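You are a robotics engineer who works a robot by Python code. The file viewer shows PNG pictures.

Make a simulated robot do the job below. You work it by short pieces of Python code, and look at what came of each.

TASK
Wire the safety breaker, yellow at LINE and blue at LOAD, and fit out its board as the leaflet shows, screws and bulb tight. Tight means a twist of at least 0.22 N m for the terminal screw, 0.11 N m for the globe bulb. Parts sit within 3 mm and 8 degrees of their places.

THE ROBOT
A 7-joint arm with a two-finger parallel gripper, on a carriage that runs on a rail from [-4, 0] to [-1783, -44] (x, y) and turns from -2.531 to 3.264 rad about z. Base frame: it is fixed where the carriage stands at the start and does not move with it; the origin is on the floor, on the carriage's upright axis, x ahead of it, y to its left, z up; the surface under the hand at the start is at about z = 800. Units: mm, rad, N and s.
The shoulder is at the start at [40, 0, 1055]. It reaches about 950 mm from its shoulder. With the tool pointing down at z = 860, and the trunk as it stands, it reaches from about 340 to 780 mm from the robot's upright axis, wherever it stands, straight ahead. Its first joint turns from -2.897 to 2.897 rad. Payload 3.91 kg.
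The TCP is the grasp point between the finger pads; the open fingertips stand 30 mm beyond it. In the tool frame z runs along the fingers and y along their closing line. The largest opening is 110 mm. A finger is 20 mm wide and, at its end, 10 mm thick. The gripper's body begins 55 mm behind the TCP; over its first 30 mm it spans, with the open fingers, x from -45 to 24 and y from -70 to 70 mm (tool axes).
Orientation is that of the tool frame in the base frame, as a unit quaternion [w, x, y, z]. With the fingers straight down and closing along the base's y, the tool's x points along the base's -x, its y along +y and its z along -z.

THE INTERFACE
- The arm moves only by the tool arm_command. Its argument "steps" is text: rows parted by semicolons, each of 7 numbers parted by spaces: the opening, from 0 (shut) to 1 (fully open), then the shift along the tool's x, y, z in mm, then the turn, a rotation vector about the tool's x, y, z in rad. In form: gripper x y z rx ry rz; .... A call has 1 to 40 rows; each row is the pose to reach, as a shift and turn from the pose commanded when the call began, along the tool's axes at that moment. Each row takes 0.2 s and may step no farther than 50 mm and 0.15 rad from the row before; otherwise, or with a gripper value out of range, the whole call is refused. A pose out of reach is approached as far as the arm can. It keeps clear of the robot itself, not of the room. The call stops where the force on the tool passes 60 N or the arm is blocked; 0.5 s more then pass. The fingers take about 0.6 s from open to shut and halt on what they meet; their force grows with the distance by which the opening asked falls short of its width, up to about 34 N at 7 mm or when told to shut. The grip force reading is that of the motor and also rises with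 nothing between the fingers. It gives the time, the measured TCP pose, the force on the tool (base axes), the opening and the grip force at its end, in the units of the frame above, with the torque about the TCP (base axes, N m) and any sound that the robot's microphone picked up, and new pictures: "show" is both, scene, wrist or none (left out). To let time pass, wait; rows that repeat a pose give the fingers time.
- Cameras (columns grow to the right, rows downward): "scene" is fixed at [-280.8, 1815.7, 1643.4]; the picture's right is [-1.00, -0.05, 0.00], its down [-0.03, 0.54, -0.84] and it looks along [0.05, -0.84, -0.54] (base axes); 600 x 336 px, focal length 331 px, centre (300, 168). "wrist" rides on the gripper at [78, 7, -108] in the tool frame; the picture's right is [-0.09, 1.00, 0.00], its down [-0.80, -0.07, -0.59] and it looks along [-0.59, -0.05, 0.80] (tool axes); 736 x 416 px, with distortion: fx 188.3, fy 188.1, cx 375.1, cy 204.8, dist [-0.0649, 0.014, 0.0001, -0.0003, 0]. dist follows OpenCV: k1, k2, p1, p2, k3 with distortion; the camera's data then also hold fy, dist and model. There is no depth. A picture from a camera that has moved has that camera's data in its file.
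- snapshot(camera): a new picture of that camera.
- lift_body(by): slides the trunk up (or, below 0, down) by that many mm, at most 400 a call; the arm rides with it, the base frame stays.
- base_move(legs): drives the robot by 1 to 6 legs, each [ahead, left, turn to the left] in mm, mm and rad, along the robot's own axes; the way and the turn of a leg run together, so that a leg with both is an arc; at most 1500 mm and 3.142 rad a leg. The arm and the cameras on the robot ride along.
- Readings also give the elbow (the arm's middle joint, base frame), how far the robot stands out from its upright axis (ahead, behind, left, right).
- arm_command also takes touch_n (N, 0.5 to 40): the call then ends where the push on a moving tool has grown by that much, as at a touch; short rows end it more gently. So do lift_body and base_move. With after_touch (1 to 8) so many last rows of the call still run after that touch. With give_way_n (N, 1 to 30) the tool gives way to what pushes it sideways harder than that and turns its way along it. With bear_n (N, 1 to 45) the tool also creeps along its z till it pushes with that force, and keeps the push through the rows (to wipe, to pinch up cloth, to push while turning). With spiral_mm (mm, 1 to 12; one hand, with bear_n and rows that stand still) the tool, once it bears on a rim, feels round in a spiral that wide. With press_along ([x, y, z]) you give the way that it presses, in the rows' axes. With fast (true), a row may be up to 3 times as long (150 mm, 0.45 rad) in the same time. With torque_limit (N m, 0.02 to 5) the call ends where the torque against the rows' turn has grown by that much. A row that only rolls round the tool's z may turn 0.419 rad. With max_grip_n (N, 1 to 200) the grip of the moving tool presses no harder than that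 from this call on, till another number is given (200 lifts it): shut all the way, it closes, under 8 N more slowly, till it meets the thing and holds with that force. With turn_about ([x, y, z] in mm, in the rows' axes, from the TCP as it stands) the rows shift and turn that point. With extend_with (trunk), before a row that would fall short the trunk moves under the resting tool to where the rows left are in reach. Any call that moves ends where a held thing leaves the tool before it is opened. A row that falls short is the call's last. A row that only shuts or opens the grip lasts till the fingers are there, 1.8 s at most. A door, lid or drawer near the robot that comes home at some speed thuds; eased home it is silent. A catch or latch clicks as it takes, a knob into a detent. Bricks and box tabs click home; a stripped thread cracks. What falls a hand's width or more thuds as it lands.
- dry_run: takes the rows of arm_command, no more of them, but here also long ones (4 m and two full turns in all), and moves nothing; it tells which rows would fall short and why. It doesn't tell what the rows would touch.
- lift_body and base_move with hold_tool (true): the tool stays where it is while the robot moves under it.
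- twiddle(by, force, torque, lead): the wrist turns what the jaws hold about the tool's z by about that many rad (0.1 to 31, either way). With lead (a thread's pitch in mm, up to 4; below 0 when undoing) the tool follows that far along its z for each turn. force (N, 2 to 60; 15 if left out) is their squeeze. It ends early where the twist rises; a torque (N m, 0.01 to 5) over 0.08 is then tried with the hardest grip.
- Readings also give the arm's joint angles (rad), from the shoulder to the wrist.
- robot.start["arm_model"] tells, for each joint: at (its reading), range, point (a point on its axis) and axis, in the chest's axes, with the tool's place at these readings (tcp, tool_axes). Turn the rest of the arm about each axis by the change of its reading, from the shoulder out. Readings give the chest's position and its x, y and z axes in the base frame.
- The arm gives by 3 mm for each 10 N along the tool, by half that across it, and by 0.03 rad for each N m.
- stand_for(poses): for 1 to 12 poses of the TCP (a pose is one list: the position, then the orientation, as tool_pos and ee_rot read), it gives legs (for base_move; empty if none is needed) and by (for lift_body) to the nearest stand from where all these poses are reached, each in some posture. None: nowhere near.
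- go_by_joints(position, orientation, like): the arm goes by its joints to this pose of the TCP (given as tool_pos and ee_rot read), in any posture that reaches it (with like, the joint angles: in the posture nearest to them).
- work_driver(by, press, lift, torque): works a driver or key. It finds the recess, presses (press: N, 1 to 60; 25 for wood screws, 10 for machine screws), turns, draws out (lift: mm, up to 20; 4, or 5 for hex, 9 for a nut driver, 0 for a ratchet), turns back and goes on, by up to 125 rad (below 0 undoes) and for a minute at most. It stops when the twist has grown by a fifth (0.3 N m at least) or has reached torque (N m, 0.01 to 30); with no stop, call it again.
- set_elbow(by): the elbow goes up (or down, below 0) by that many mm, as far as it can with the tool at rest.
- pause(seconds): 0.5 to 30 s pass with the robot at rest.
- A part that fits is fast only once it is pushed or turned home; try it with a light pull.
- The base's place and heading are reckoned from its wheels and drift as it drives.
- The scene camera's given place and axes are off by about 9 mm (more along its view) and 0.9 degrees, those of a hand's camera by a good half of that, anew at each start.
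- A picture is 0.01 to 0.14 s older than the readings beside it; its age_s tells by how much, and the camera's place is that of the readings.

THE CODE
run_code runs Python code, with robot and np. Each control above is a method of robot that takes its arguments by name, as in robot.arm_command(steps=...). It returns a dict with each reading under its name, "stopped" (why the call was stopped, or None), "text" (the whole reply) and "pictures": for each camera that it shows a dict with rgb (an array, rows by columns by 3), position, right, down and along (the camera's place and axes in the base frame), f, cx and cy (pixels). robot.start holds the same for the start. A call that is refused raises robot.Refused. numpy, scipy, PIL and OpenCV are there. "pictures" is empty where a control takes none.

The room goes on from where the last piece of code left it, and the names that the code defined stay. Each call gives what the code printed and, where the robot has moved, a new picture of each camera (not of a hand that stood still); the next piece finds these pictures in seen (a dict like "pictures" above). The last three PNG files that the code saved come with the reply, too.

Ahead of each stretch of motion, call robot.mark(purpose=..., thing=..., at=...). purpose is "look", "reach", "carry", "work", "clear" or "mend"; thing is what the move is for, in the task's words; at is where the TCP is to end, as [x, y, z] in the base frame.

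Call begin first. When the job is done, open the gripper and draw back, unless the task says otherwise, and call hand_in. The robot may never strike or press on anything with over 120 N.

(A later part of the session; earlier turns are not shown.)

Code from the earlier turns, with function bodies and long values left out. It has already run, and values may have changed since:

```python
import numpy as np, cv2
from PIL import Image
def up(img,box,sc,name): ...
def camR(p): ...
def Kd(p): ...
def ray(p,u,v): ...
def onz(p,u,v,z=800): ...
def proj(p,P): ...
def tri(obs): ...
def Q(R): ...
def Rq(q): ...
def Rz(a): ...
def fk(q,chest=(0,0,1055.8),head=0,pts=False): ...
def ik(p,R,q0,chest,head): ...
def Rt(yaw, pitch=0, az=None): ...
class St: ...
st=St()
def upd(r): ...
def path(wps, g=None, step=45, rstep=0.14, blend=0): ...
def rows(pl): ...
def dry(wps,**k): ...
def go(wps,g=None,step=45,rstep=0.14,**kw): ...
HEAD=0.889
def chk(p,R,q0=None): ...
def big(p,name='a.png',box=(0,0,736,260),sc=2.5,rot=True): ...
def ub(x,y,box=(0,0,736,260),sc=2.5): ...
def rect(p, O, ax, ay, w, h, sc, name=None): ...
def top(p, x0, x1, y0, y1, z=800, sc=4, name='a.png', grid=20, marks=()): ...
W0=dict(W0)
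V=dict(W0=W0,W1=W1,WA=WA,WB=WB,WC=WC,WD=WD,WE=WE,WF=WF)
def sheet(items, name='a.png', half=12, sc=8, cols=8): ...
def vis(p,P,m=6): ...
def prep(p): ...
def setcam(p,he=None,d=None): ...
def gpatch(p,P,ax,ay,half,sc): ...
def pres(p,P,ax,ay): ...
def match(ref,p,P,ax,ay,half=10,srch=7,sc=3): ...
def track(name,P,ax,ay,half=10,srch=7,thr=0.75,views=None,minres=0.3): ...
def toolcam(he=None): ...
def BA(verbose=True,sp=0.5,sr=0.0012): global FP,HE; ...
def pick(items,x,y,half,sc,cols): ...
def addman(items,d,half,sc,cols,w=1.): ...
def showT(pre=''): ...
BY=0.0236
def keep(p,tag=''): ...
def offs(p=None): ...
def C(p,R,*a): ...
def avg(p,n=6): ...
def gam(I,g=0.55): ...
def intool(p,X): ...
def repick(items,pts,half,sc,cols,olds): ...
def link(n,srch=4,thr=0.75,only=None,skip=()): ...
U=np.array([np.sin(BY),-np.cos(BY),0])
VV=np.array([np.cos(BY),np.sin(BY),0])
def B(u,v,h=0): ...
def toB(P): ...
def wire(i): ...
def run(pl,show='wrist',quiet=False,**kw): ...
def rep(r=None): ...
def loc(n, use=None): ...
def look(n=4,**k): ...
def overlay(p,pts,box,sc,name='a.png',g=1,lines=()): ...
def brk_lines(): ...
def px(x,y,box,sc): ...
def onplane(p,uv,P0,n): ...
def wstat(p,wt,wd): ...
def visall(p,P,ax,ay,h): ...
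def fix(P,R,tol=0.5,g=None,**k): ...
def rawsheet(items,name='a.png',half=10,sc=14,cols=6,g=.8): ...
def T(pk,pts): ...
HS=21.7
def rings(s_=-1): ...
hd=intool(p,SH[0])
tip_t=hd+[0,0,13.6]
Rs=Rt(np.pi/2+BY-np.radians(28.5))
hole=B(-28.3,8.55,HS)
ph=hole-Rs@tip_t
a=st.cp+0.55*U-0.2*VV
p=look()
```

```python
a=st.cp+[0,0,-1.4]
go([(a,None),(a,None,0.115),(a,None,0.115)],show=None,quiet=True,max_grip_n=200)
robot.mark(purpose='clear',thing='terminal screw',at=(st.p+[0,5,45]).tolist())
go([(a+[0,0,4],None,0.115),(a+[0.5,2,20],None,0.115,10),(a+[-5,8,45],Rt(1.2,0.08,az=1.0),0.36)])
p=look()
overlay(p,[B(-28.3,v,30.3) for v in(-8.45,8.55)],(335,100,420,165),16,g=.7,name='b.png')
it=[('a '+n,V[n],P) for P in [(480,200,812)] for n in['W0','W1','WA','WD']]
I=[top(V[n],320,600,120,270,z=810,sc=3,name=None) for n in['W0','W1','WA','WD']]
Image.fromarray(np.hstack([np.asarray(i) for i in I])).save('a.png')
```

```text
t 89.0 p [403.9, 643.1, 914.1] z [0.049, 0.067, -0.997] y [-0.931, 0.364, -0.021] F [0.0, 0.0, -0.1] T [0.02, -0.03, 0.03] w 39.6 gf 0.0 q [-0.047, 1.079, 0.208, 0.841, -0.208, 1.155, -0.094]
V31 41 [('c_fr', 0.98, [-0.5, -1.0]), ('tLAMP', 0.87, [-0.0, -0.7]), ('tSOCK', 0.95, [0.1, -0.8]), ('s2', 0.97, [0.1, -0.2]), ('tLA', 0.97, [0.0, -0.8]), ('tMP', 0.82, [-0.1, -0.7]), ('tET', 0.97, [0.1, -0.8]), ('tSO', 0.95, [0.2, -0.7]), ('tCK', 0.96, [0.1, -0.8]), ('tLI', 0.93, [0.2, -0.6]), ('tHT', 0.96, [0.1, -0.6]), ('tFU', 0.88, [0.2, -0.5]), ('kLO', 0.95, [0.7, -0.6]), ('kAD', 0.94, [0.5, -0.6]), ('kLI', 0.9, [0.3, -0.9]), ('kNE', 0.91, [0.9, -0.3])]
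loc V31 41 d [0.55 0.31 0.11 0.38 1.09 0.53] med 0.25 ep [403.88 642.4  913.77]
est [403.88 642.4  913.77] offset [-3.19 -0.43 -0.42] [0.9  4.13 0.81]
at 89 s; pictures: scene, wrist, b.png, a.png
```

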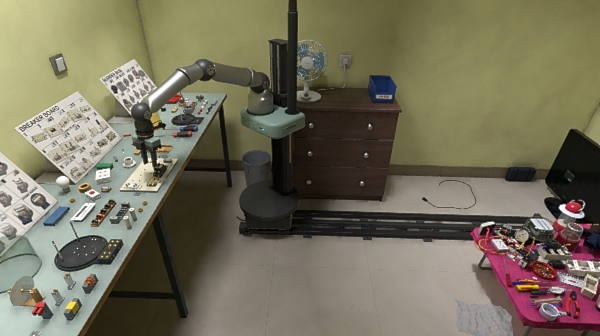

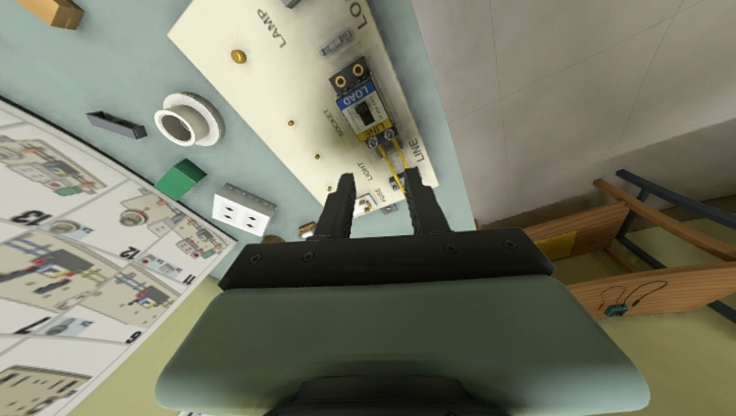

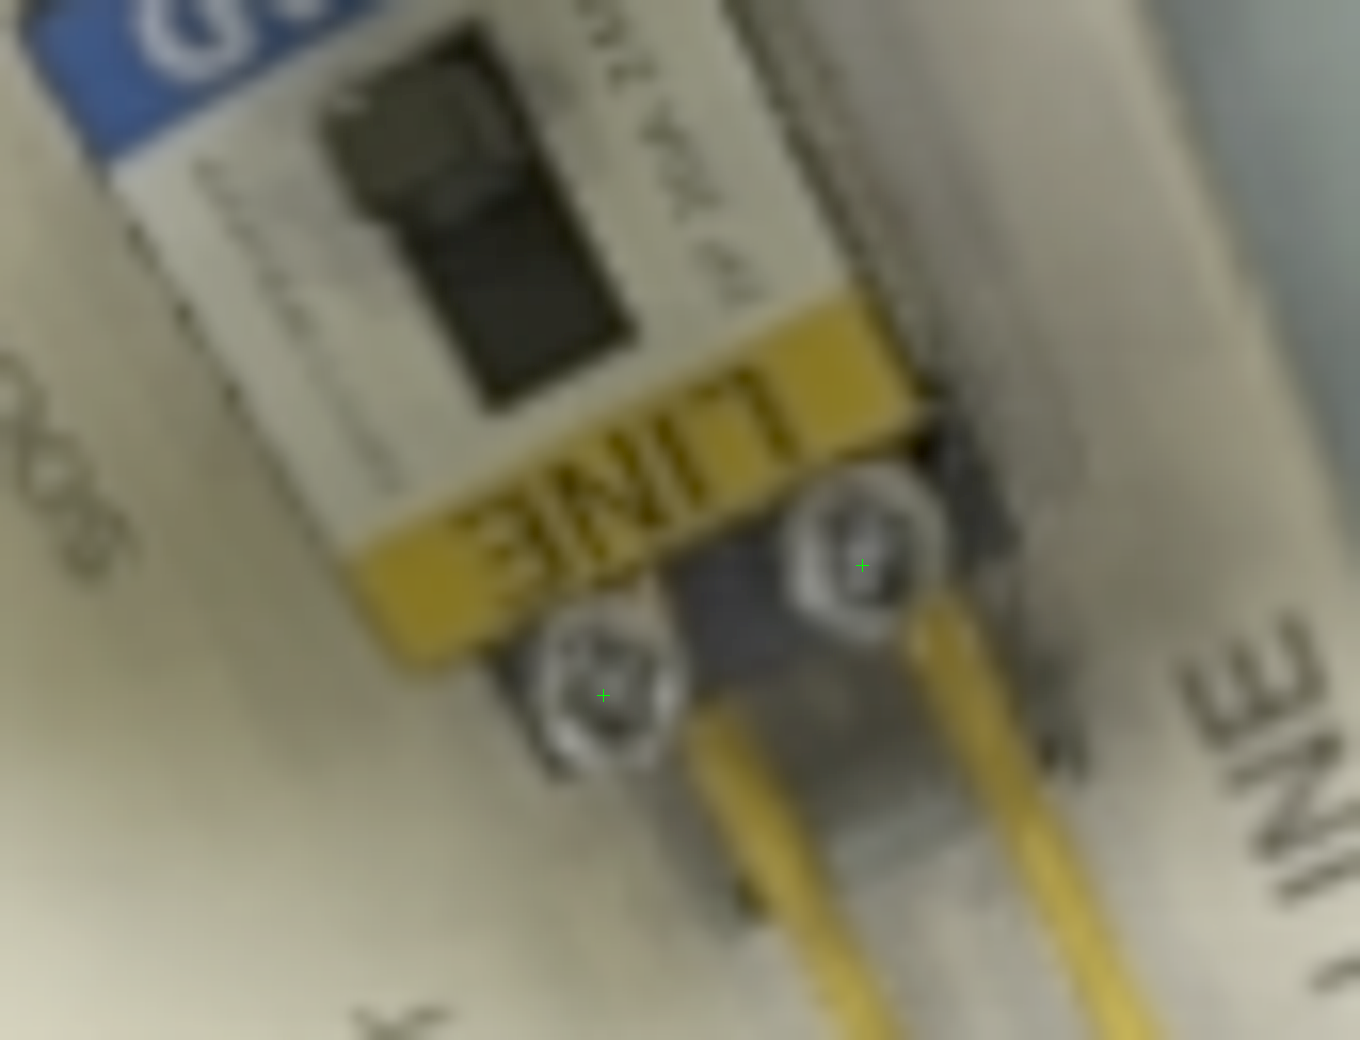

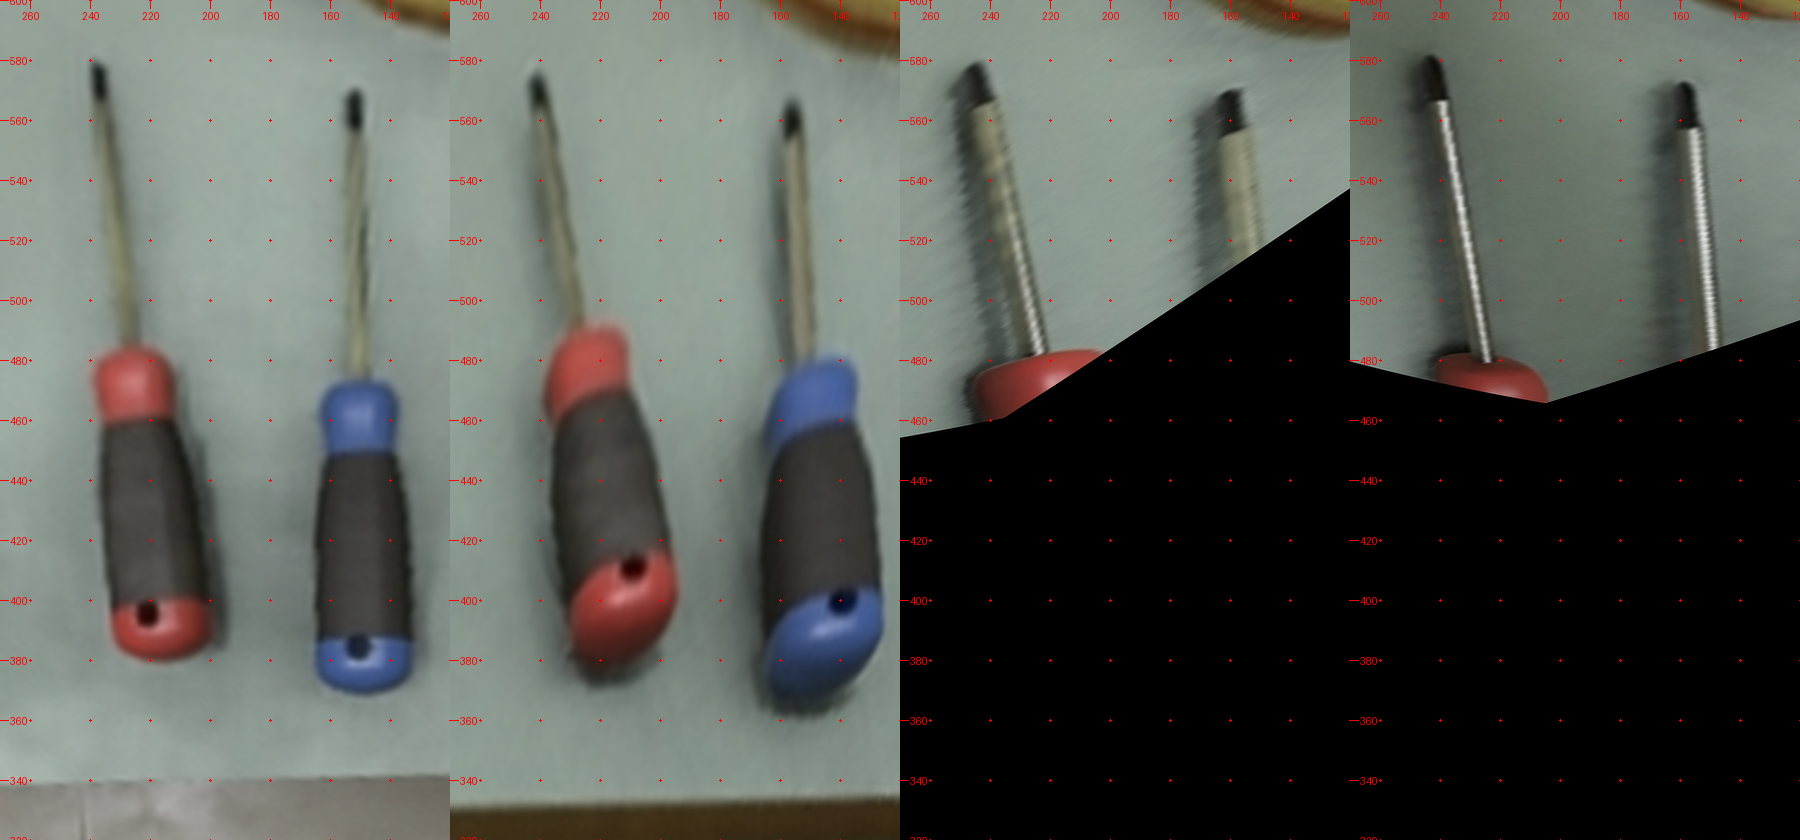

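```python
def tp(n,x,y,x0): return (V[n],*proj(V[n],(600-y/3,270-(x-x0)/3,810)))
dtip,e=tri([tp('W0',98,62,0),tp('W1',538,73,450),tp('WA',976,62,900),tp('WD',1431,55,1350)]);print(dtip,e)
dj,e=tri([tp('W0',101,101,0),tp('W1',542,110,450),tp('WA',985,104,900),tp('WD',1437,100,1350)]);print(dj,e)
dsh,e=tri([tp('WD',1484,358,1350),tp('WA',1035,352,900),tp('W0',128,352,0)]);print(dsh,e)
dh,e=tri([tp('W0',148,614,0),tp('W1',632,568,450)]);print('hole',dh,e)
for n,(u,v) in[('W0',(375,57)),('W0',(420,52))]: pass
top(W0,330,500,180,260,z=815,sc=7,name='a.png');
def Rdir(z,xhint=(0,0,1)):
    z=np.array(z,float);z/=np.linalg.norm(z);x=np.array(xhint,float);x-=z*(x@z);x/=np.linalg.norm(x);return np.array([x,np.cross(z,x),z]).T
dd=np.array([np.cos(.105),np.sin(.105),-0.035]);Rd=Rdir(dd)
wps=[((400,480,960),Rt(2.0,0.1,az=0.3)),((385,320,960),Rt(2.9,0.6,az=0.15)),((345,225,900),Rt(np.pi+.1,1.2,az=.1)),((335,213,817),Rd),((383,218,815),Rd)]
for zc in(1055.8,1145):
    q=st.q.copy()
    for g,p_,R_ in path(wps): 
        q,e=ik(p_,R_,q,(0,0,zc),HEAD)
        if any(np.allclose(p_,w[0]) for w in wps): print(zc,p_,q,round(e,2),fk(q,(0,0,zc),HEAD,True)[3])
dry(wps)
```

```text
[582.41 238.54 804.86] [[0.1, -0.0], [-0.1, -0.0], [-0.1, -0.3], [0.2, 0.3]]
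[567.44 237.61 806.66] [[0.3, -0.3], [-0.2, -0.1], [0.1, -0.0], [0.2, 0.8]]
[481.88 227.22 811.95] [[1.2, 0.9], [-1.1, -0.5], [0.1, -0.1]]
hole [393.34 218.24 830.13] [[0.2, 0.2], [-0.1, -0.2]]
1055.8 [400. 480. 960.] [ 0.25  0.65  0.38  1.57 -0.36  0.91 -0.85] 0.0 [ 225.55  195.67 1336.1 ]
1055.8 [385. 320. 960.] [ 0.19  0.28  0.15  2.29 -1.38  0.41 -0.8 ] 0.0 [ 128.39  125.53 1411.09]
1055.8 [345. 225. 900.] [ 0.86  1.16  0.98  2.57 -2.4   2.01 -0.51] 39.91 [ 380.2    74.05 1189.71]
1055.8 [335. 213. 817.] [ 0.01  1.26  0.07  2.51 -2.23  2.01  0.44] 0.0 [ 260.64  320.6  1136.68]
1055.8 [383. 218. 815.] [ 0.04  1.21 -0.02  2.44 -2.36  1.9   0.37] 0.0 [ 269.65  307.19 1154.8 ]
1145 [400. 480. 960.] [ 0.23  0.79  0.34  1.61 -0.45  0.74 -0.78] 0.0 [ 250.48  220.93 1387.91]
1145 [385. 320. 960.] [ 0.06  0.51  0.01  2.32 -1.98  0.4  -0.15] 0.0 [ 171.61  191.31 1459.15]
1145 [345. 225. 900.] [ 0.75  1.29  0.65  2.57 -2.68  2.01 -0.34] 5.31 [ 391.78  104.2  1222.94]
1145 [335. 213. 817.] [-0.02  1.51  0.05  2.29 -2.22  2.01  0.47] 0.0 [ 259.43  332.35 1132.07]
1145 [383. 218. 815.] [ 0.01  1.46 -0.04  2.23 -2.32  1.9   0.42] 0.0 [ 270.32  323.82 1148.61]
would fall short: row 17, 18, 19, 20, 21, 22, 23, 24 (row 17: joint 4 at its end (1 is at the shoulder); short by 6.0 mm and 0.035 rad; another posture of the arm reaches the last pose; with extend_with the robot looks for a place from which the rows are in reach)
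at 89 s; pictures: scene, wrist, a.png
```

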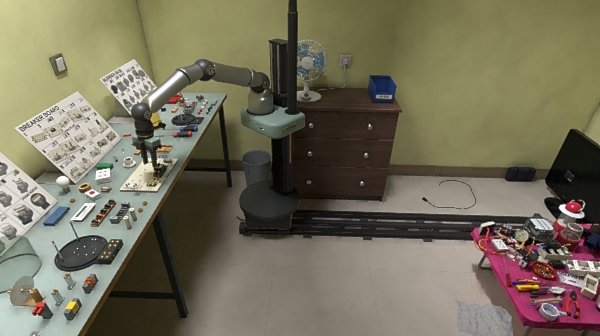

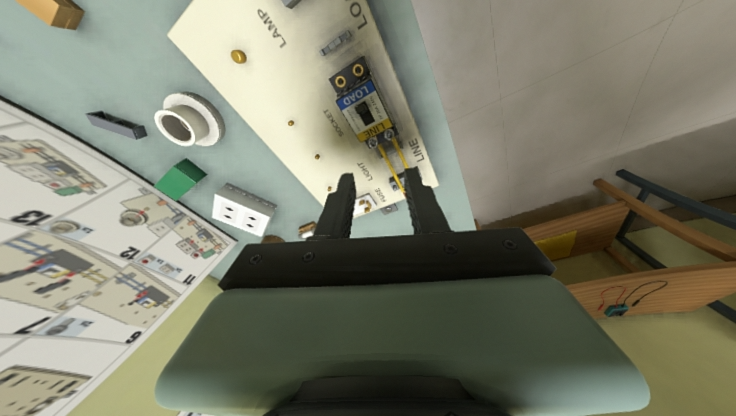

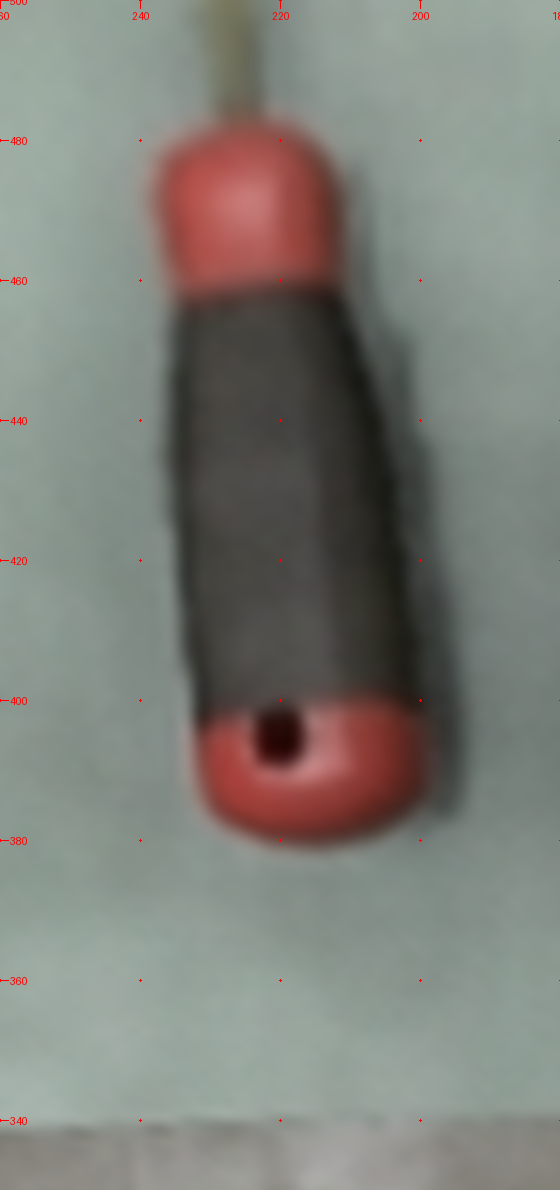

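```python
robot.mark(purpose='reach',thing='screwdriver',at=[383,215,816])
z0=st.p.copy();r=upd(robot.lift_body(by=85));rep();print(r['chest position'],r['trunk travel left (down, up)'])
st.cp=st.cp+[0,0,85]
dd=np.array([np.cos(.118),np.sin(.118),-0.052]);dd/=np.linalg.norm(dd);Rd=Rdir(dd);DH=np.array([393,216,815.3])
def D(s_): return DH+dd*s_
def sim(wps,every=False):
    q=st.q.copy();worst=0
    for g,p_,R_ in path(wps):
        q,e=ik(p_,R_,q,st.r['chest position'],HEAD);worst=max(worst,e)
        if every or any(np.allclose(p_,w[0]) for w in wps): print(p_,q,round(e,2))
    print('worst',round(worst,2),'rows',len(path(wps)))
wps=[((430,480,990),Rt(2.0,0.15,az=0.3)),((450,320,950),Rt(2.9,0.6,az=0.15)),((430,230,890),Rt(np.pi+.12,1.15,az=.12)),(D(-12)+[0,0,40],Rd),(D(-12),Rd),(D(-38),Rd)]
sim(wps);dry(wps)
```

```text
t 90.7 p [404.0, 643.1, 997.9] z [0.048, 0.064, -0.997] y [-0.93, 0.366, -0.021] F [-0.7, 0.0, 0.6] T [0.01, 0.01, 0.01] w 39.6 gf 0.0 q [-0.037, 1.079, 0.236, 0.845, -0.236, 1.159, -0.08]
[1.0, -0.9, 1138.9] [-585.0, 5.0]
[430. 480. 990.] [ 0.27  0.76  0.36  1.55 -0.46  0.79 -0.81] 0.0
[450. 320. 950.] [ 0.2   0.58  0.04  2.17 -1.93  0.35 -0.32] 0.0
[430. 230. 890.] [ 0.22  0.94  0.01  2.44 -2.62  1.36  0.12] 0.0
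[381.1  214.59 855.92] [ 0.12  1.33  0.03  2.37 -2.42  1.97  0.33] 0.0
[381.1  214.59 815.92] [ 0.12  1.44  0.03  2.27 -2.42  1.98  0.34] 0.0
[355.32 211.53 817.27] [ 0.06  1.47  0.04  2.3  -2.33  2.01  0.41] 0.0
worst 0.0 rows 24
every row is in reach
at 91 s; pictures: scene, wrist
```

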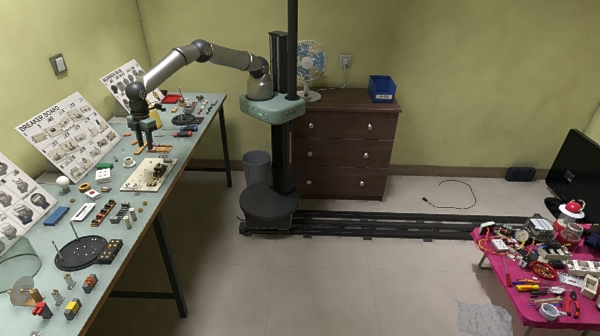

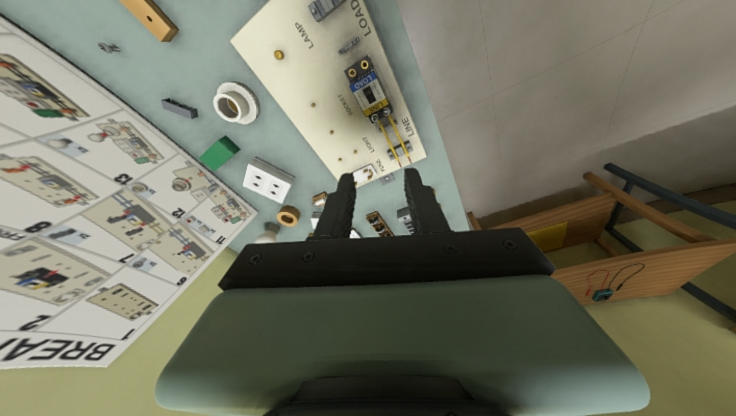

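```python
go(wps[:4],g=0.38);p=look()
big(p,rot=False,box=(150,0,600,250),sc=3.5)
overlay(p,[D(-13),D(0),D(40),D(89),dtip],(280,40,480,250),5,name='b.png',lines=[[(338.5+(200-y)*.024,y,799.7) for y in(100,200,300)]])
```

```text
t 95.5 p [385.3, 216.5, 859.2] z [0.991, 0.12, -0.051] y [0.12, -0.993, 0.007] F [0.4, 0.5, 0.1] T [0.01, -0.03, 0.01] w 41.6 gf 0.0 q [-0.058, 1.333, -0.106, 2.358, -2.323, 1.831, 0.461]
V32 4 []
loc V32 4 d [ 0.13 -0.71 -0.39  0.06  1.03 -1.9 ] med 0.53 ep [385.68 214.87 858.5 ]
est [385.68 214.87 858.5 ] offset [-4.58 -0.28 -2.57] [ 7.34 -0.33 -1.08]
at 95 s; pictures: scene, wrist, a.png, b.png
```

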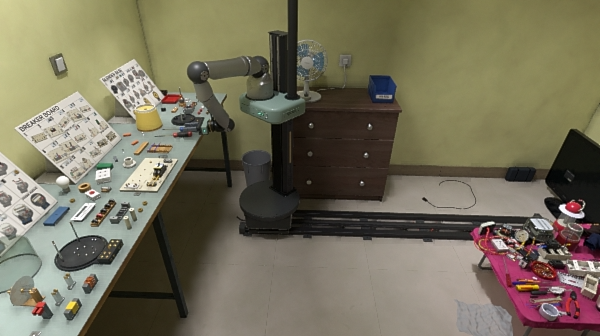

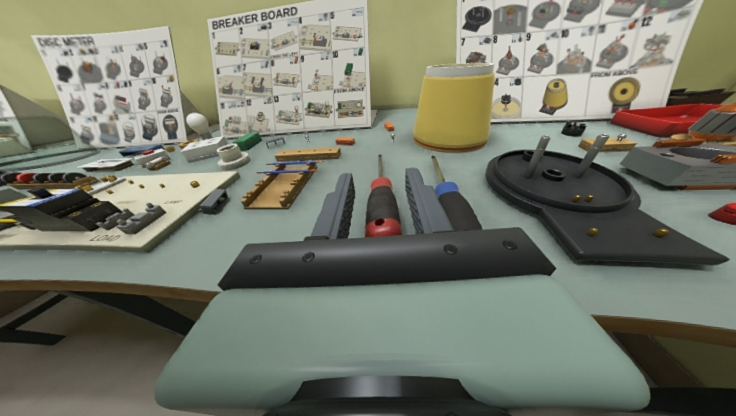

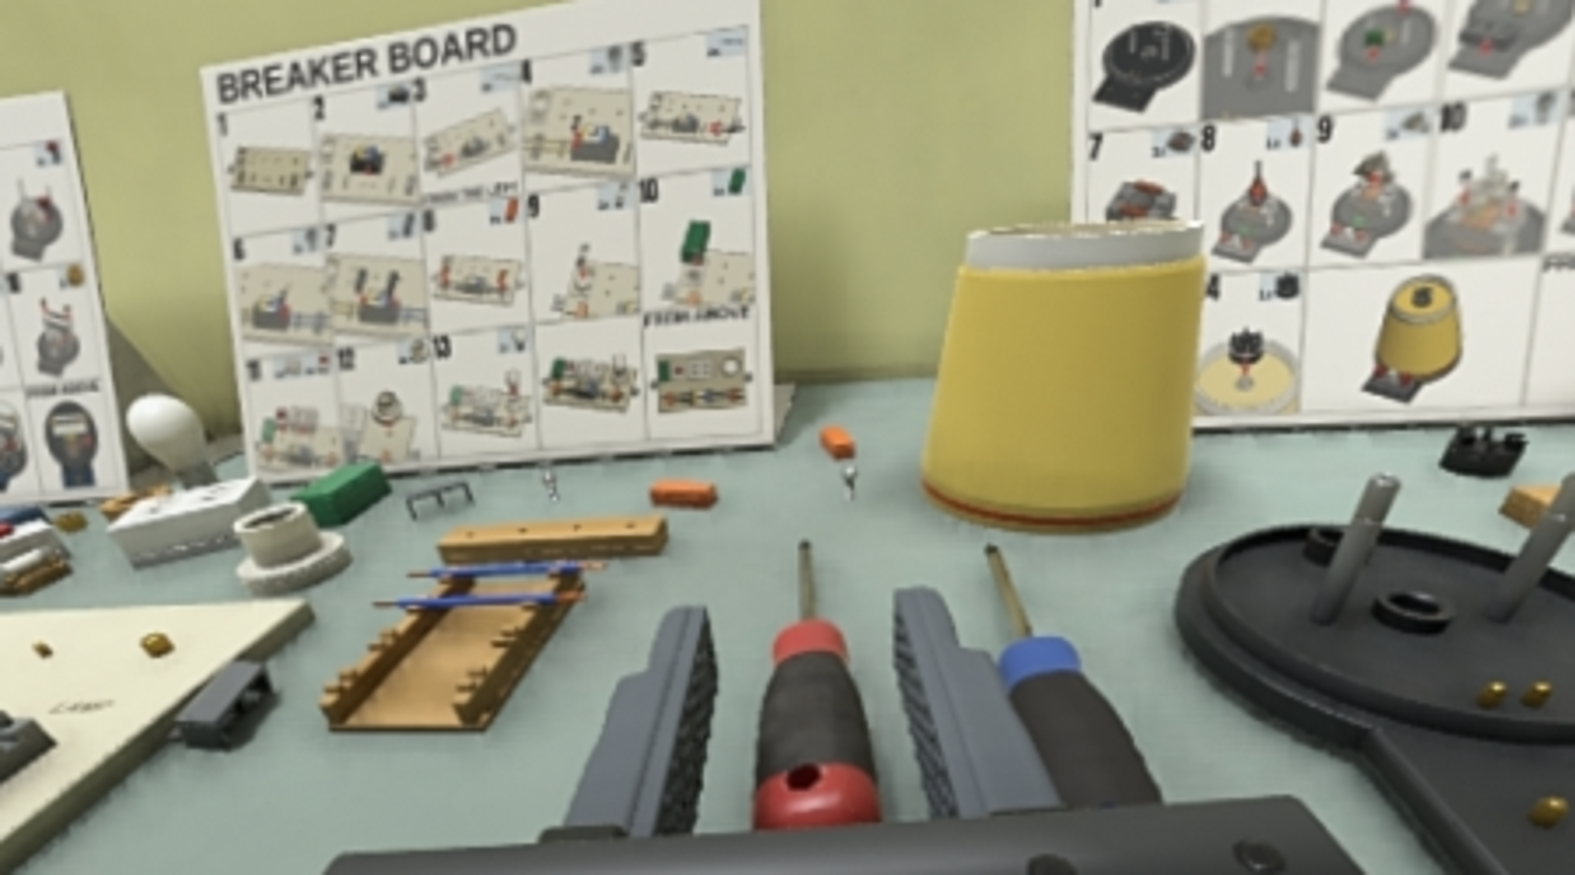

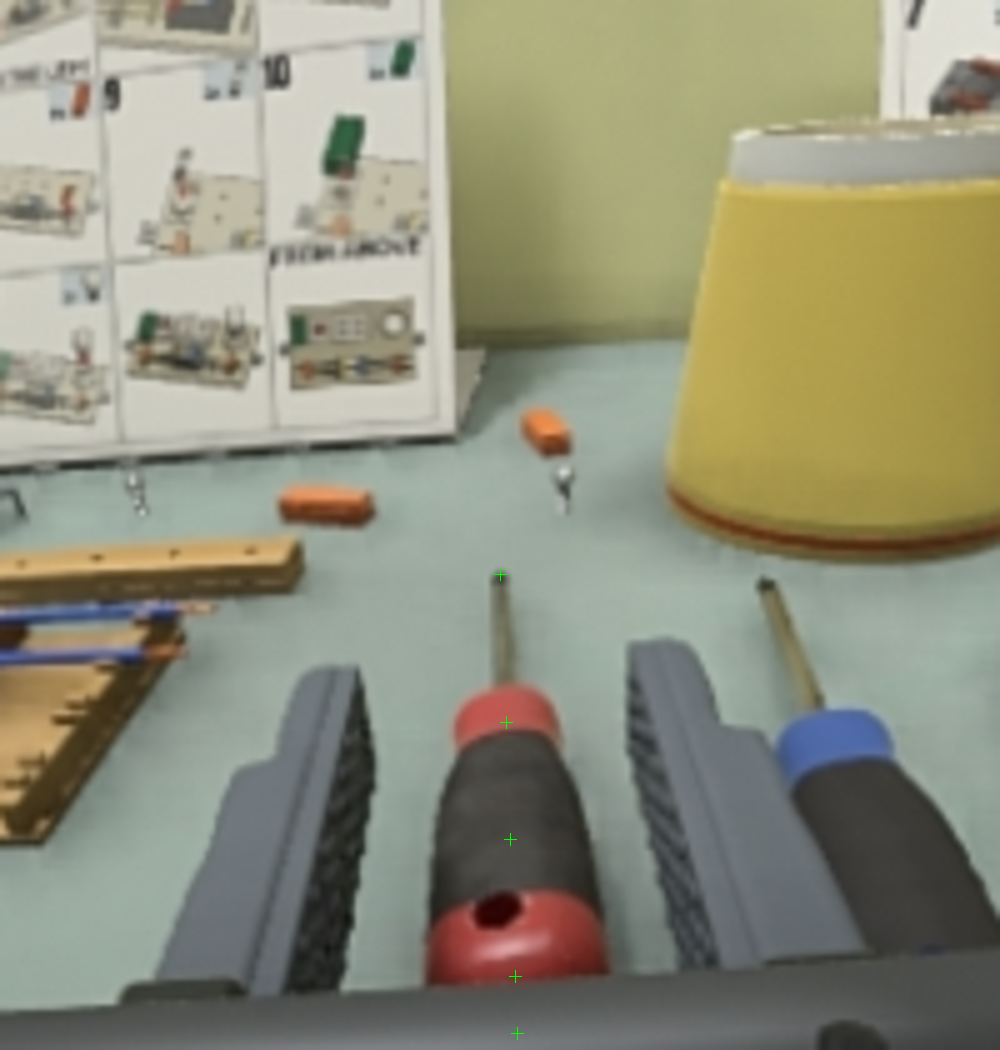

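```python
for uv in[(100,287),(190,290),(620,314),(700,327)]: print(onz(p,*uv,799.7))
r=go([C(D(-12)+[0,0,14],Rd,0.38,14),C(D(-12),Rd,0.38,5)],touch_n=6)
p=look();print(intool(p,D(0)),intool(p,dtip))
```

```text
[328.42 474.72 799.7 ]
[334.35 378.71 799.7 ]
[343.95  56.63 799.7 ]
[341.99  22.04 799.7 ]
t 97.7 p [381.5, 214.8, 816.5] z [0.992, 0.118, -0.052] y [0.119, -0.993, -0.0] F [0.0, 0.7, 0.1] T [-0.03, -0.03, 0.01] w 41.6 gf 0.0 q [-0.216, 1.452, -0.197, 2.286, -2.211, 1.717, 0.592]
V33 8 []
loc V33 8 d [ 0.11 -0.51 -0.35  0.35  1.06 -1.39] med 0.54 ep [381.28 213.13 816.05]
est [381.28 213.13 816.05] offset [-4.76  1.18 -2.7 ] [ 6.57 -2.02 -0.57]
[-0.11 -1.47 12.  ] [ -0.32  -1.65 203.03]
at 98 s; pictures: scene, wrist
```

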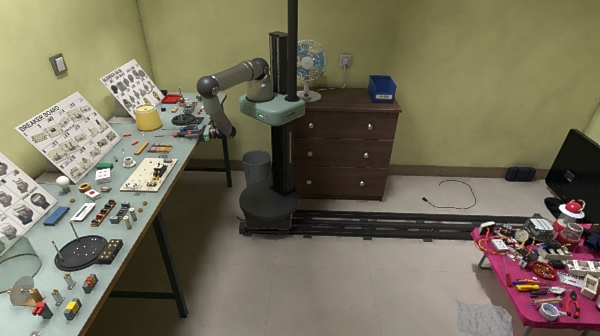

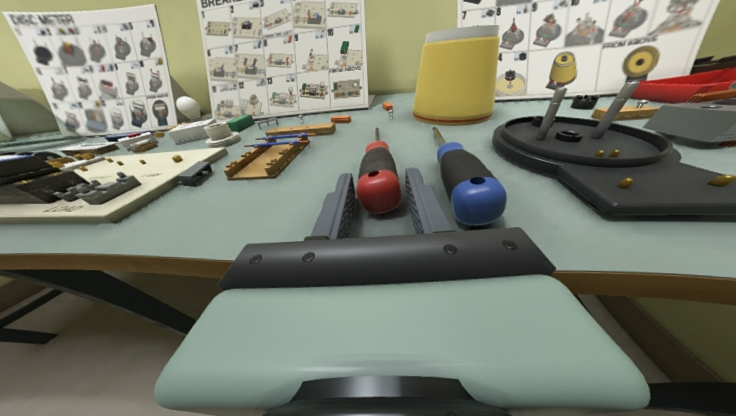

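```python
a=st.cp-1.3*Rd[:,1];hz=np.array([dd[0],dd[1],0]);hz/=np.linalg.norm(hz)
dry([(a,None,0.0),(a-28*hz+[0,0,.7],None,0.0,14),(a-28*hz+28*dd,None,0.34,14)])
go([(a,None,0.34),(a,None,0.0)],show=None)
robot.mark(purpose='carry',thing='screwdriver',at=(st.p-28*hz).tolist())
go([(a-14*hz+[0,0,1],None,0.0,14),(a-28*hz+[0,0,.2],None,0.0,14),(a-28*hz+[0,0,.2],None,0.34)],show=None)
robot.mark(purpose='reach',thing='screwdriver',at=(st.p+28*dd).tolist())
go([(a-28*hz+28*dd,None,0.34,10)],touch_n=8)
p=look();overlay(p,[p['ep']+p['eR']@[0,0,z] for z in(-30,0,30,72,175)],(320,100,440,240),7)
```

```text
every row is in reach
t 98.1 p [381.6, 215.2, 815.9] z [0.991, 0.121, -0.052] y [0.121, -0.993, -0.0] F [0.0, -0.5, 0.5] T [0.0, 0.04, -0.07] w 32.5 gf 33.8 q [-0.218, 1.449, -0.194, 2.285, -2.21, 1.716, 0.586]
t 99.5 p [352.6, 211.7, 816.4] z [0.992, 0.12, -0.05] y [0.12, -0.993, 0.001] F [1.0, 0.3, -0.7] T [-0.04, -0.01, 0.01] w 37.4 gf 0.2 q [-0.304, 1.48, -0.176, 2.321, -2.117, 1.714, 0.649]
t 100.9 p [380.1, 216.7, 814.7] z [0.992, 0.12, -0.05] y [0.12, -0.993, 0.001] F [-0.9, 0.5, -0.1] T [0.06, -0.04, 0.0] w 37.4 gf 0.1 q [-0.279, 1.47, -0.23, 2.278, -2.175, 1.667, 0.623]
V34 7 []
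loc V34 7 d [ 0.2  -0.71 -0.28  0.21  0.83 -1.91] med 0.21 ep [380.34 215.5  813.82]
est [380.34 215.5  813.82] offset [-4.01  0.1  -1.92] [ 7.72  0.43 -2.18]
at 101 s; pictures: scene, wrist, a.png
```

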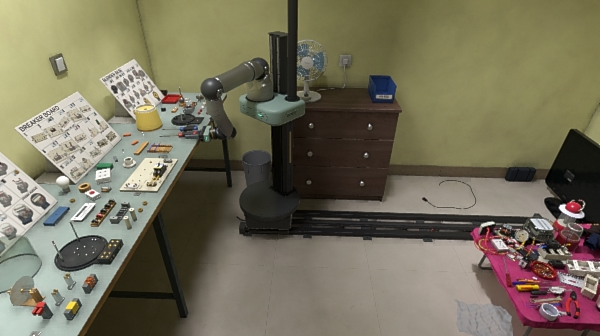

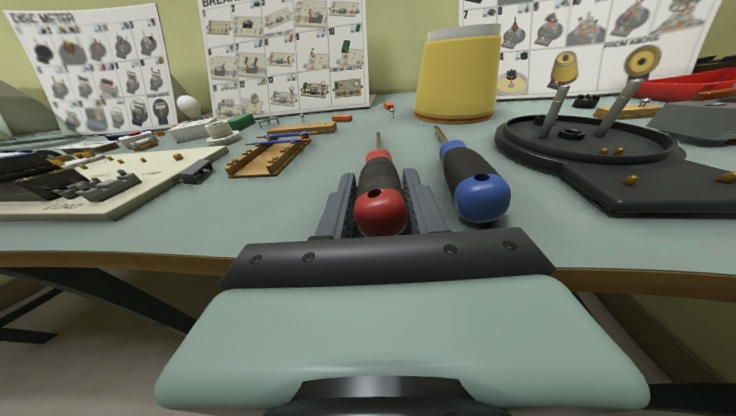

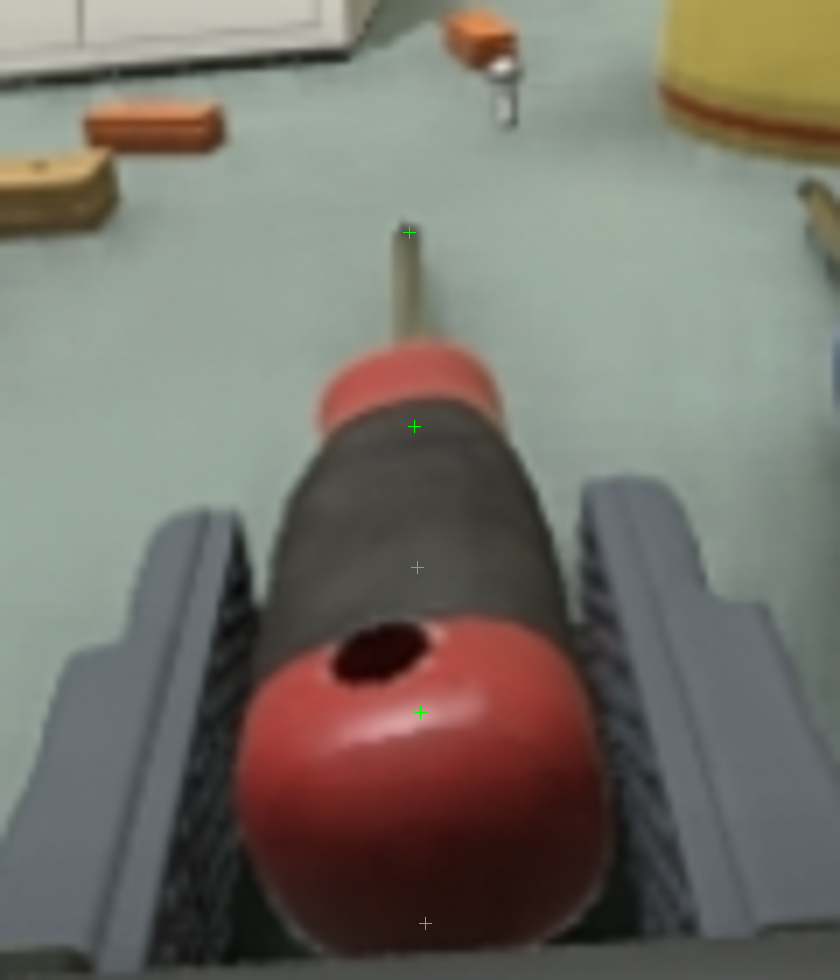

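```python
a=st.cp+[0,0,0.6]
go([(a,None,0.0)],max_grip_n=200);p=look();DG=(p['ep'].copy(),p['eR'].copy());print(DG)
dt_t=np.array([0,0,175.]);Rv=Rt(1.3);hd1=B(-28.3,-8.45,30.5);pv=hd1+[0,0,14]-Rv@dt_t
wps=[(a+[8,1,45],None,0.0,25),((420,235,925),Rt(np.pi+.12,1.38,az=.14)),((450,290,1000),Rt(2.95,0.95,az=0.2)),((450,400,1050),Rt(2.3,0.45,az=0.4)),((410,570,1060),Rt(1.5,0.05,az=.6)),(pv+[-3,0,0],Rv)]
sim(wps);print([round((p_+R_@dt_t)[2]) for g,p_,R_ in path(wps)]);dry(wps)
```

```text
t 101.5 p [381.4, 217.0, 814.3] z [0.991, 0.12, -0.052] y [0.12, -0.993, 0.001] F [0.3, 0.0, 0.0] T [-0.02, 0.02, 0.0] w 32.9 gf 33.5 q [-0.279, 1.466, -0.23, 2.281, -2.176, 1.665, 0.623]
V35 7 []
loc V35 7 d [ 0.16 -0.72 -0.1   0.54  0.44 -2.02] med 0.35 ep [380.64 215.34 814.8 ]
est [380.64 215.34 814.8 ] offset [-4.32  0.26 -2.31] [ 8.73 -1.62 -2.19]
(array([380.64, 215.34, 814.8 ]), array([[ 0.05,  0.12,  0.99],
       [ 0.01, -0.99,  0.12],
       [ 1.  ,  0.  , -0.05]]))
[384.33 216.6  857.5 ] [-0.29  1.35 -0.26  2.38 -2.21  1.65  0.62] 0.0
[420. 235. 925.] [-0.27  1.03 -0.39  2.48 -2.47  1.4   0.5 ] 0.0
[ 450.  290. 1000.] [-0.17  0.5  -0.39  2.38 -2.61  0.61  0.41] 0.0
[ 450.  400. 1050.] [-0.68  0.71 -1.07  1.91 -2.19 -0.56  0.85] 0.0
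[ 410.  570. 1060.] [-0.57  1.08 -1.12  1.13 -2.2  -1.37  2.13] 0.0
[ 384.73  627.59 1031.15] [-0.52  1.21 -1.1   0.86 -2.15 -1.48  2.5 ] 0.0
worst 0.0 rows 24
[826, 849, 870, 892, 892, 893, 895, 898, 895, 892, 891, 889, 889, 890, 892, 890, 888, 886, 885, 884, 885, 885, 871, 856]
every row is in reach
at 102 s; pictures: scene, wrist
```

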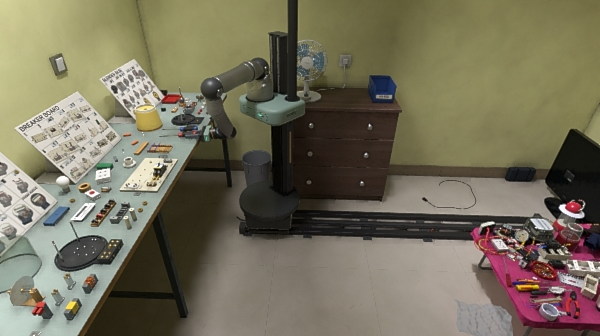

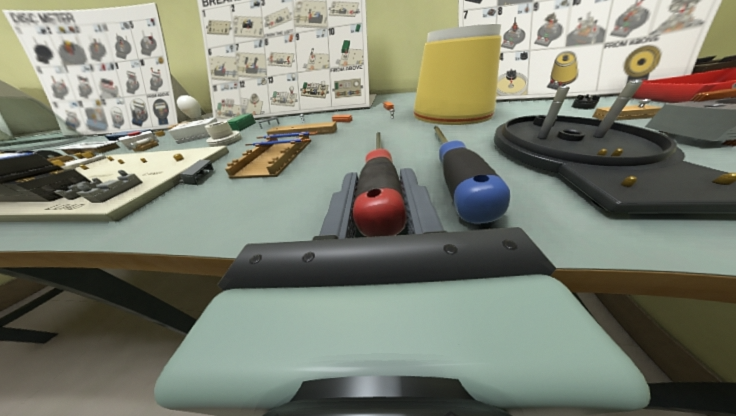

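```python
wps=[(a+[8,1,45],None,0.0,25),((420,275,925),Rt(np.pi+.0,1.36,az=.05)),((430,400,1000),Rt(2.6,0.95,az=-0.1)),((425,500,1050),Rt(1.9,0.45,az=-0.3)),(pv+[0,-5,28],Rv),(pv+[-3,0,0],Rv)]
sim(wps,True);print([round((p_+R_@dt_t)[2]) for g,p_,R_ in path(wps)]);dry(wps)
```

```text
[380.33 216.1  835.  ] [-0.28  1.41 -0.24  2.33 -2.18  1.66  0.63] 0.0
[384.33 216.6  857.5 ] [-0.29  1.35 -0.26  2.38 -2.21  1.65  0.62] 0.0
[396.22 236.06 880.  ] [-0.29  1.22 -0.27  2.4  -2.25  1.54  0.54] 0.0
[408.11 255.53 902.5 ] [-0.29  1.09 -0.28  2.4  -2.28  1.41  0.45] 0.0
[420. 275. 925.] [-0.29  0.96 -0.29  2.38 -2.28  1.29  0.35] 0.0
[422. 300. 940.] [-0.28  0.86 -0.25  2.34 -2.2   1.15  0.28] 0.0
[424. 325. 955.] [-0.28  0.77 -0.22  2.28 -2.09  1.02  0.19] 0.0
[426. 350. 970.] [-0.27  0.7  -0.19  2.21 -1.95  0.91  0.09] 0.0
[428. 375. 985.] [-0.25  0.65 -0.15  2.13 -1.79  0.82 -0.03] 0.0
[ 430.  400. 1000.] [-0.22  0.62 -0.11  2.04 -1.6   0.77 -0.17] 0.0
[ 429.17  416.67 1008.33] [-0.18  0.61 -0.05  1.95 -1.4   0.77 -0.27] 0.0
[ 428.33  433.33 1016.67] [-0.13  0.62  0.01  1.86 -1.23  0.8  -0.36] 0.0
[ 427.5  450.  1025. ] [-0.09  0.62  0.07  1.77 -1.07  0.83 -0.42] 0.0
[ 426.67  466.67 1033.33] [-0.05  0.64  0.12  1.68 -0.93  0.88 -0.46] 0.0
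[ 425.83  483.33 1041.67] [-0.01  0.66  0.16  1.58 -0.81  0.93 -0.48] 0.0
[ 425.  500. 1050.] [ 0.02  0.68  0.2   1.49 -0.7   0.98 -0.48] 0.0
[ 418.79  520.43 1051.53] [ 0.02  0.73  0.23  1.39 -0.61  1.05 -0.45] 0.0
[ 412.58  540.86 1053.05] [ 0.02  0.78  0.25  1.28 -0.53  1.12 -0.41] 0.0
[ 406.37  561.3  1054.58] [ 0.02  0.83  0.27  1.18 -0.46  1.18 -0.36] 0.0
[ 400.16  581.73 1056.1 ] [ 0.01  0.88  0.29  1.07 -0.39  1.24 -0.3 ] 0.0
[ 393.95  602.16 1057.62] [ 0.01  0.93  0.3   0.96 -0.33  1.29 -0.23] 0.0
[ 387.73  622.59 1059.15] [-0.    0.99  0.32  0.85 -0.27  1.34 -0.16] 0.0
[ 384.73  627.59 1031.15] [-0.01  1.02  0.32  0.86 -0.28  1.29 -0.15] 0.0
worst 0.0 rows 23
[826, 849, 862, 875, 888, 890, 892, 894, 896, 898, 896, 894, 892, 891, 891, 892, 889, 886, 884, 883, 883, 884, 856]
every row is in reach
at 102 s; pictures: scene, wrist
```

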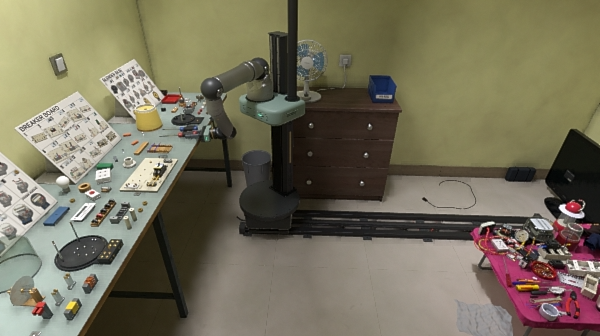

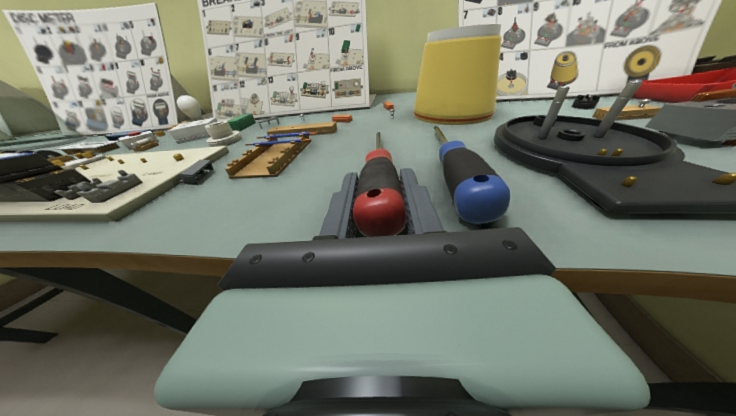

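```python
robot.mark(purpose='carry',thing='screwdriver',at=pv.tolist())
WPS_DRV=wps
go(wps);p=look();print('tip',toB(p['ep']+p['eR']@dt_t))
overlay(p,[p['ep']+p['eR']@[0,0,z] for z in(175,160,72)]+[B(-28.3,v,30.3) for v in(-8.45,8.55)],(345,105,415,165),18,g=.7)
```

```text
t 106.6 p [387.3, 627.5, 1032.6] z [0.007, -0.002, -1.0] y [-0.965, 0.263, -0.007] F [0.7, -0.7, -1.2] T [0.06, -0.02, 0.02] w 32.2 gf 34.0 q [-0.045, 1.019, 0.229, 0.845, -0.208, 1.295, -0.192]
V36 58 [('h1', 0.96, [0.6, 0.3]), ('c_fr', 0.98, [-0.1, -0.1]), ('tLAMP', 0.96, [-0.1, 0.0]), ('tSOCK', 0.88, [-0.2, -0.3]), ('s2', 0.99, [-0.1, -0.2]), ('tLO', 0.94, [-0.3, 0.1]), ('tAD', 0.96, [-0.3, 0.2]), ('tLA', 0.97, [-0.1, 0.0]), ('tMP', 0.96, [-0.1, 0.0]), ('tET', 0.91, [-0.2, -0.1]), ('tSO', 0.9, [0.0, -0.3]), ('tCK', 0.89, [-0.2, -0.3]), ('tHT', 0.85, [-0.4, -0.1]), ('kLO', 0.91, [-0.2, -0.0]), ('kAD', 0.92, [-0.4, 0.1]), ('kLI', 0.84, [-0.4, -0.4]), ('kNE', 0.9, [-0.1, -0.1])]
loc V36 58 d [-0.45  0.76  0.52 -3.04  0.11  0.85] med 0.25 ep [ 387.6   627.56 1032.93]
est [ 387.6   627.56 1032.93] offset [-2.87  0.03 -1.78] [ 4.67  4.51 -4.85]
tip [-27.44  -7.81  46.29]
at 107 s; pictures: scene, wrist, a.png
```

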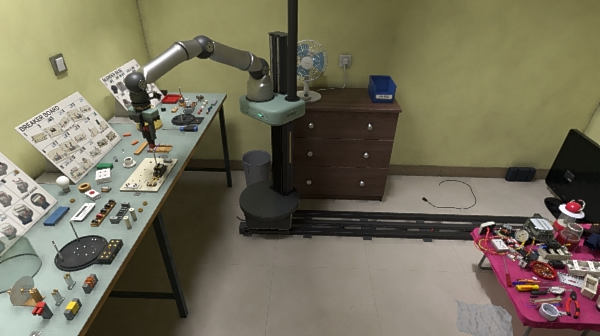

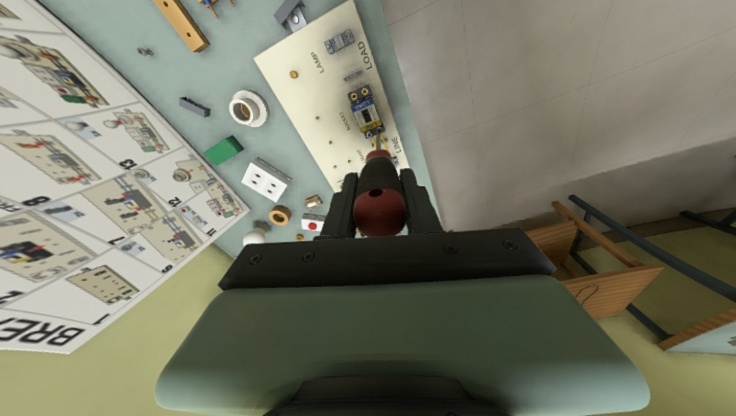

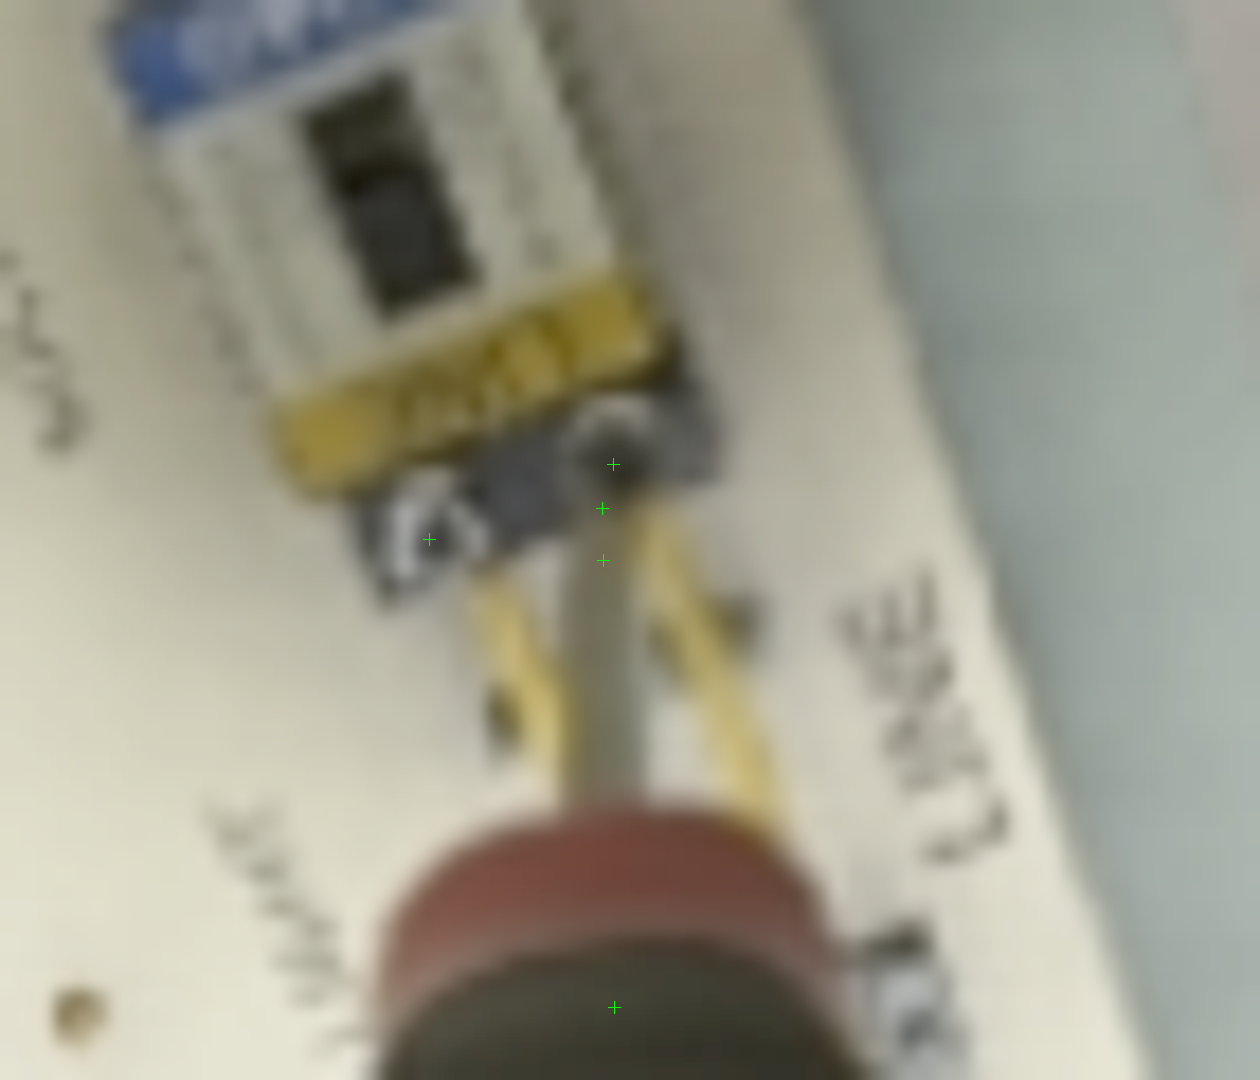

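```python
def shaft(p,tx=0,ty=0,L=174.5):
    f=lambda z,r,a:p['ep']+p['eR']@np.array([tx*z/L+r*np.cos(a),ty*z/L+r*np.sin(a),z])
    A=np.linspace(-np.pi/2,np.pi/2,9)
    return [[f(L-15,2.5,a) for a in A],[f(L-4,2.2,a) for a in A],[f(L-80,2.5,A[0]),f(L-15,2.5,A[0])],[f(L-80,2.5,A[-1]),f(L-15,2.5,A[-1])]]
ims=[overlay(q,[q['ep']+q['eR']@[0,0,174.5]],(366,122,390,156),26,g=.7,name=None,lines=shaft(q)) for q in(V['V35'],avg(p,10))]
Image.fromarray(np.hstack([np.asarray(i) for i in ims])).save('a.png')
```

```text
at 107 s; pictures: a.png
```

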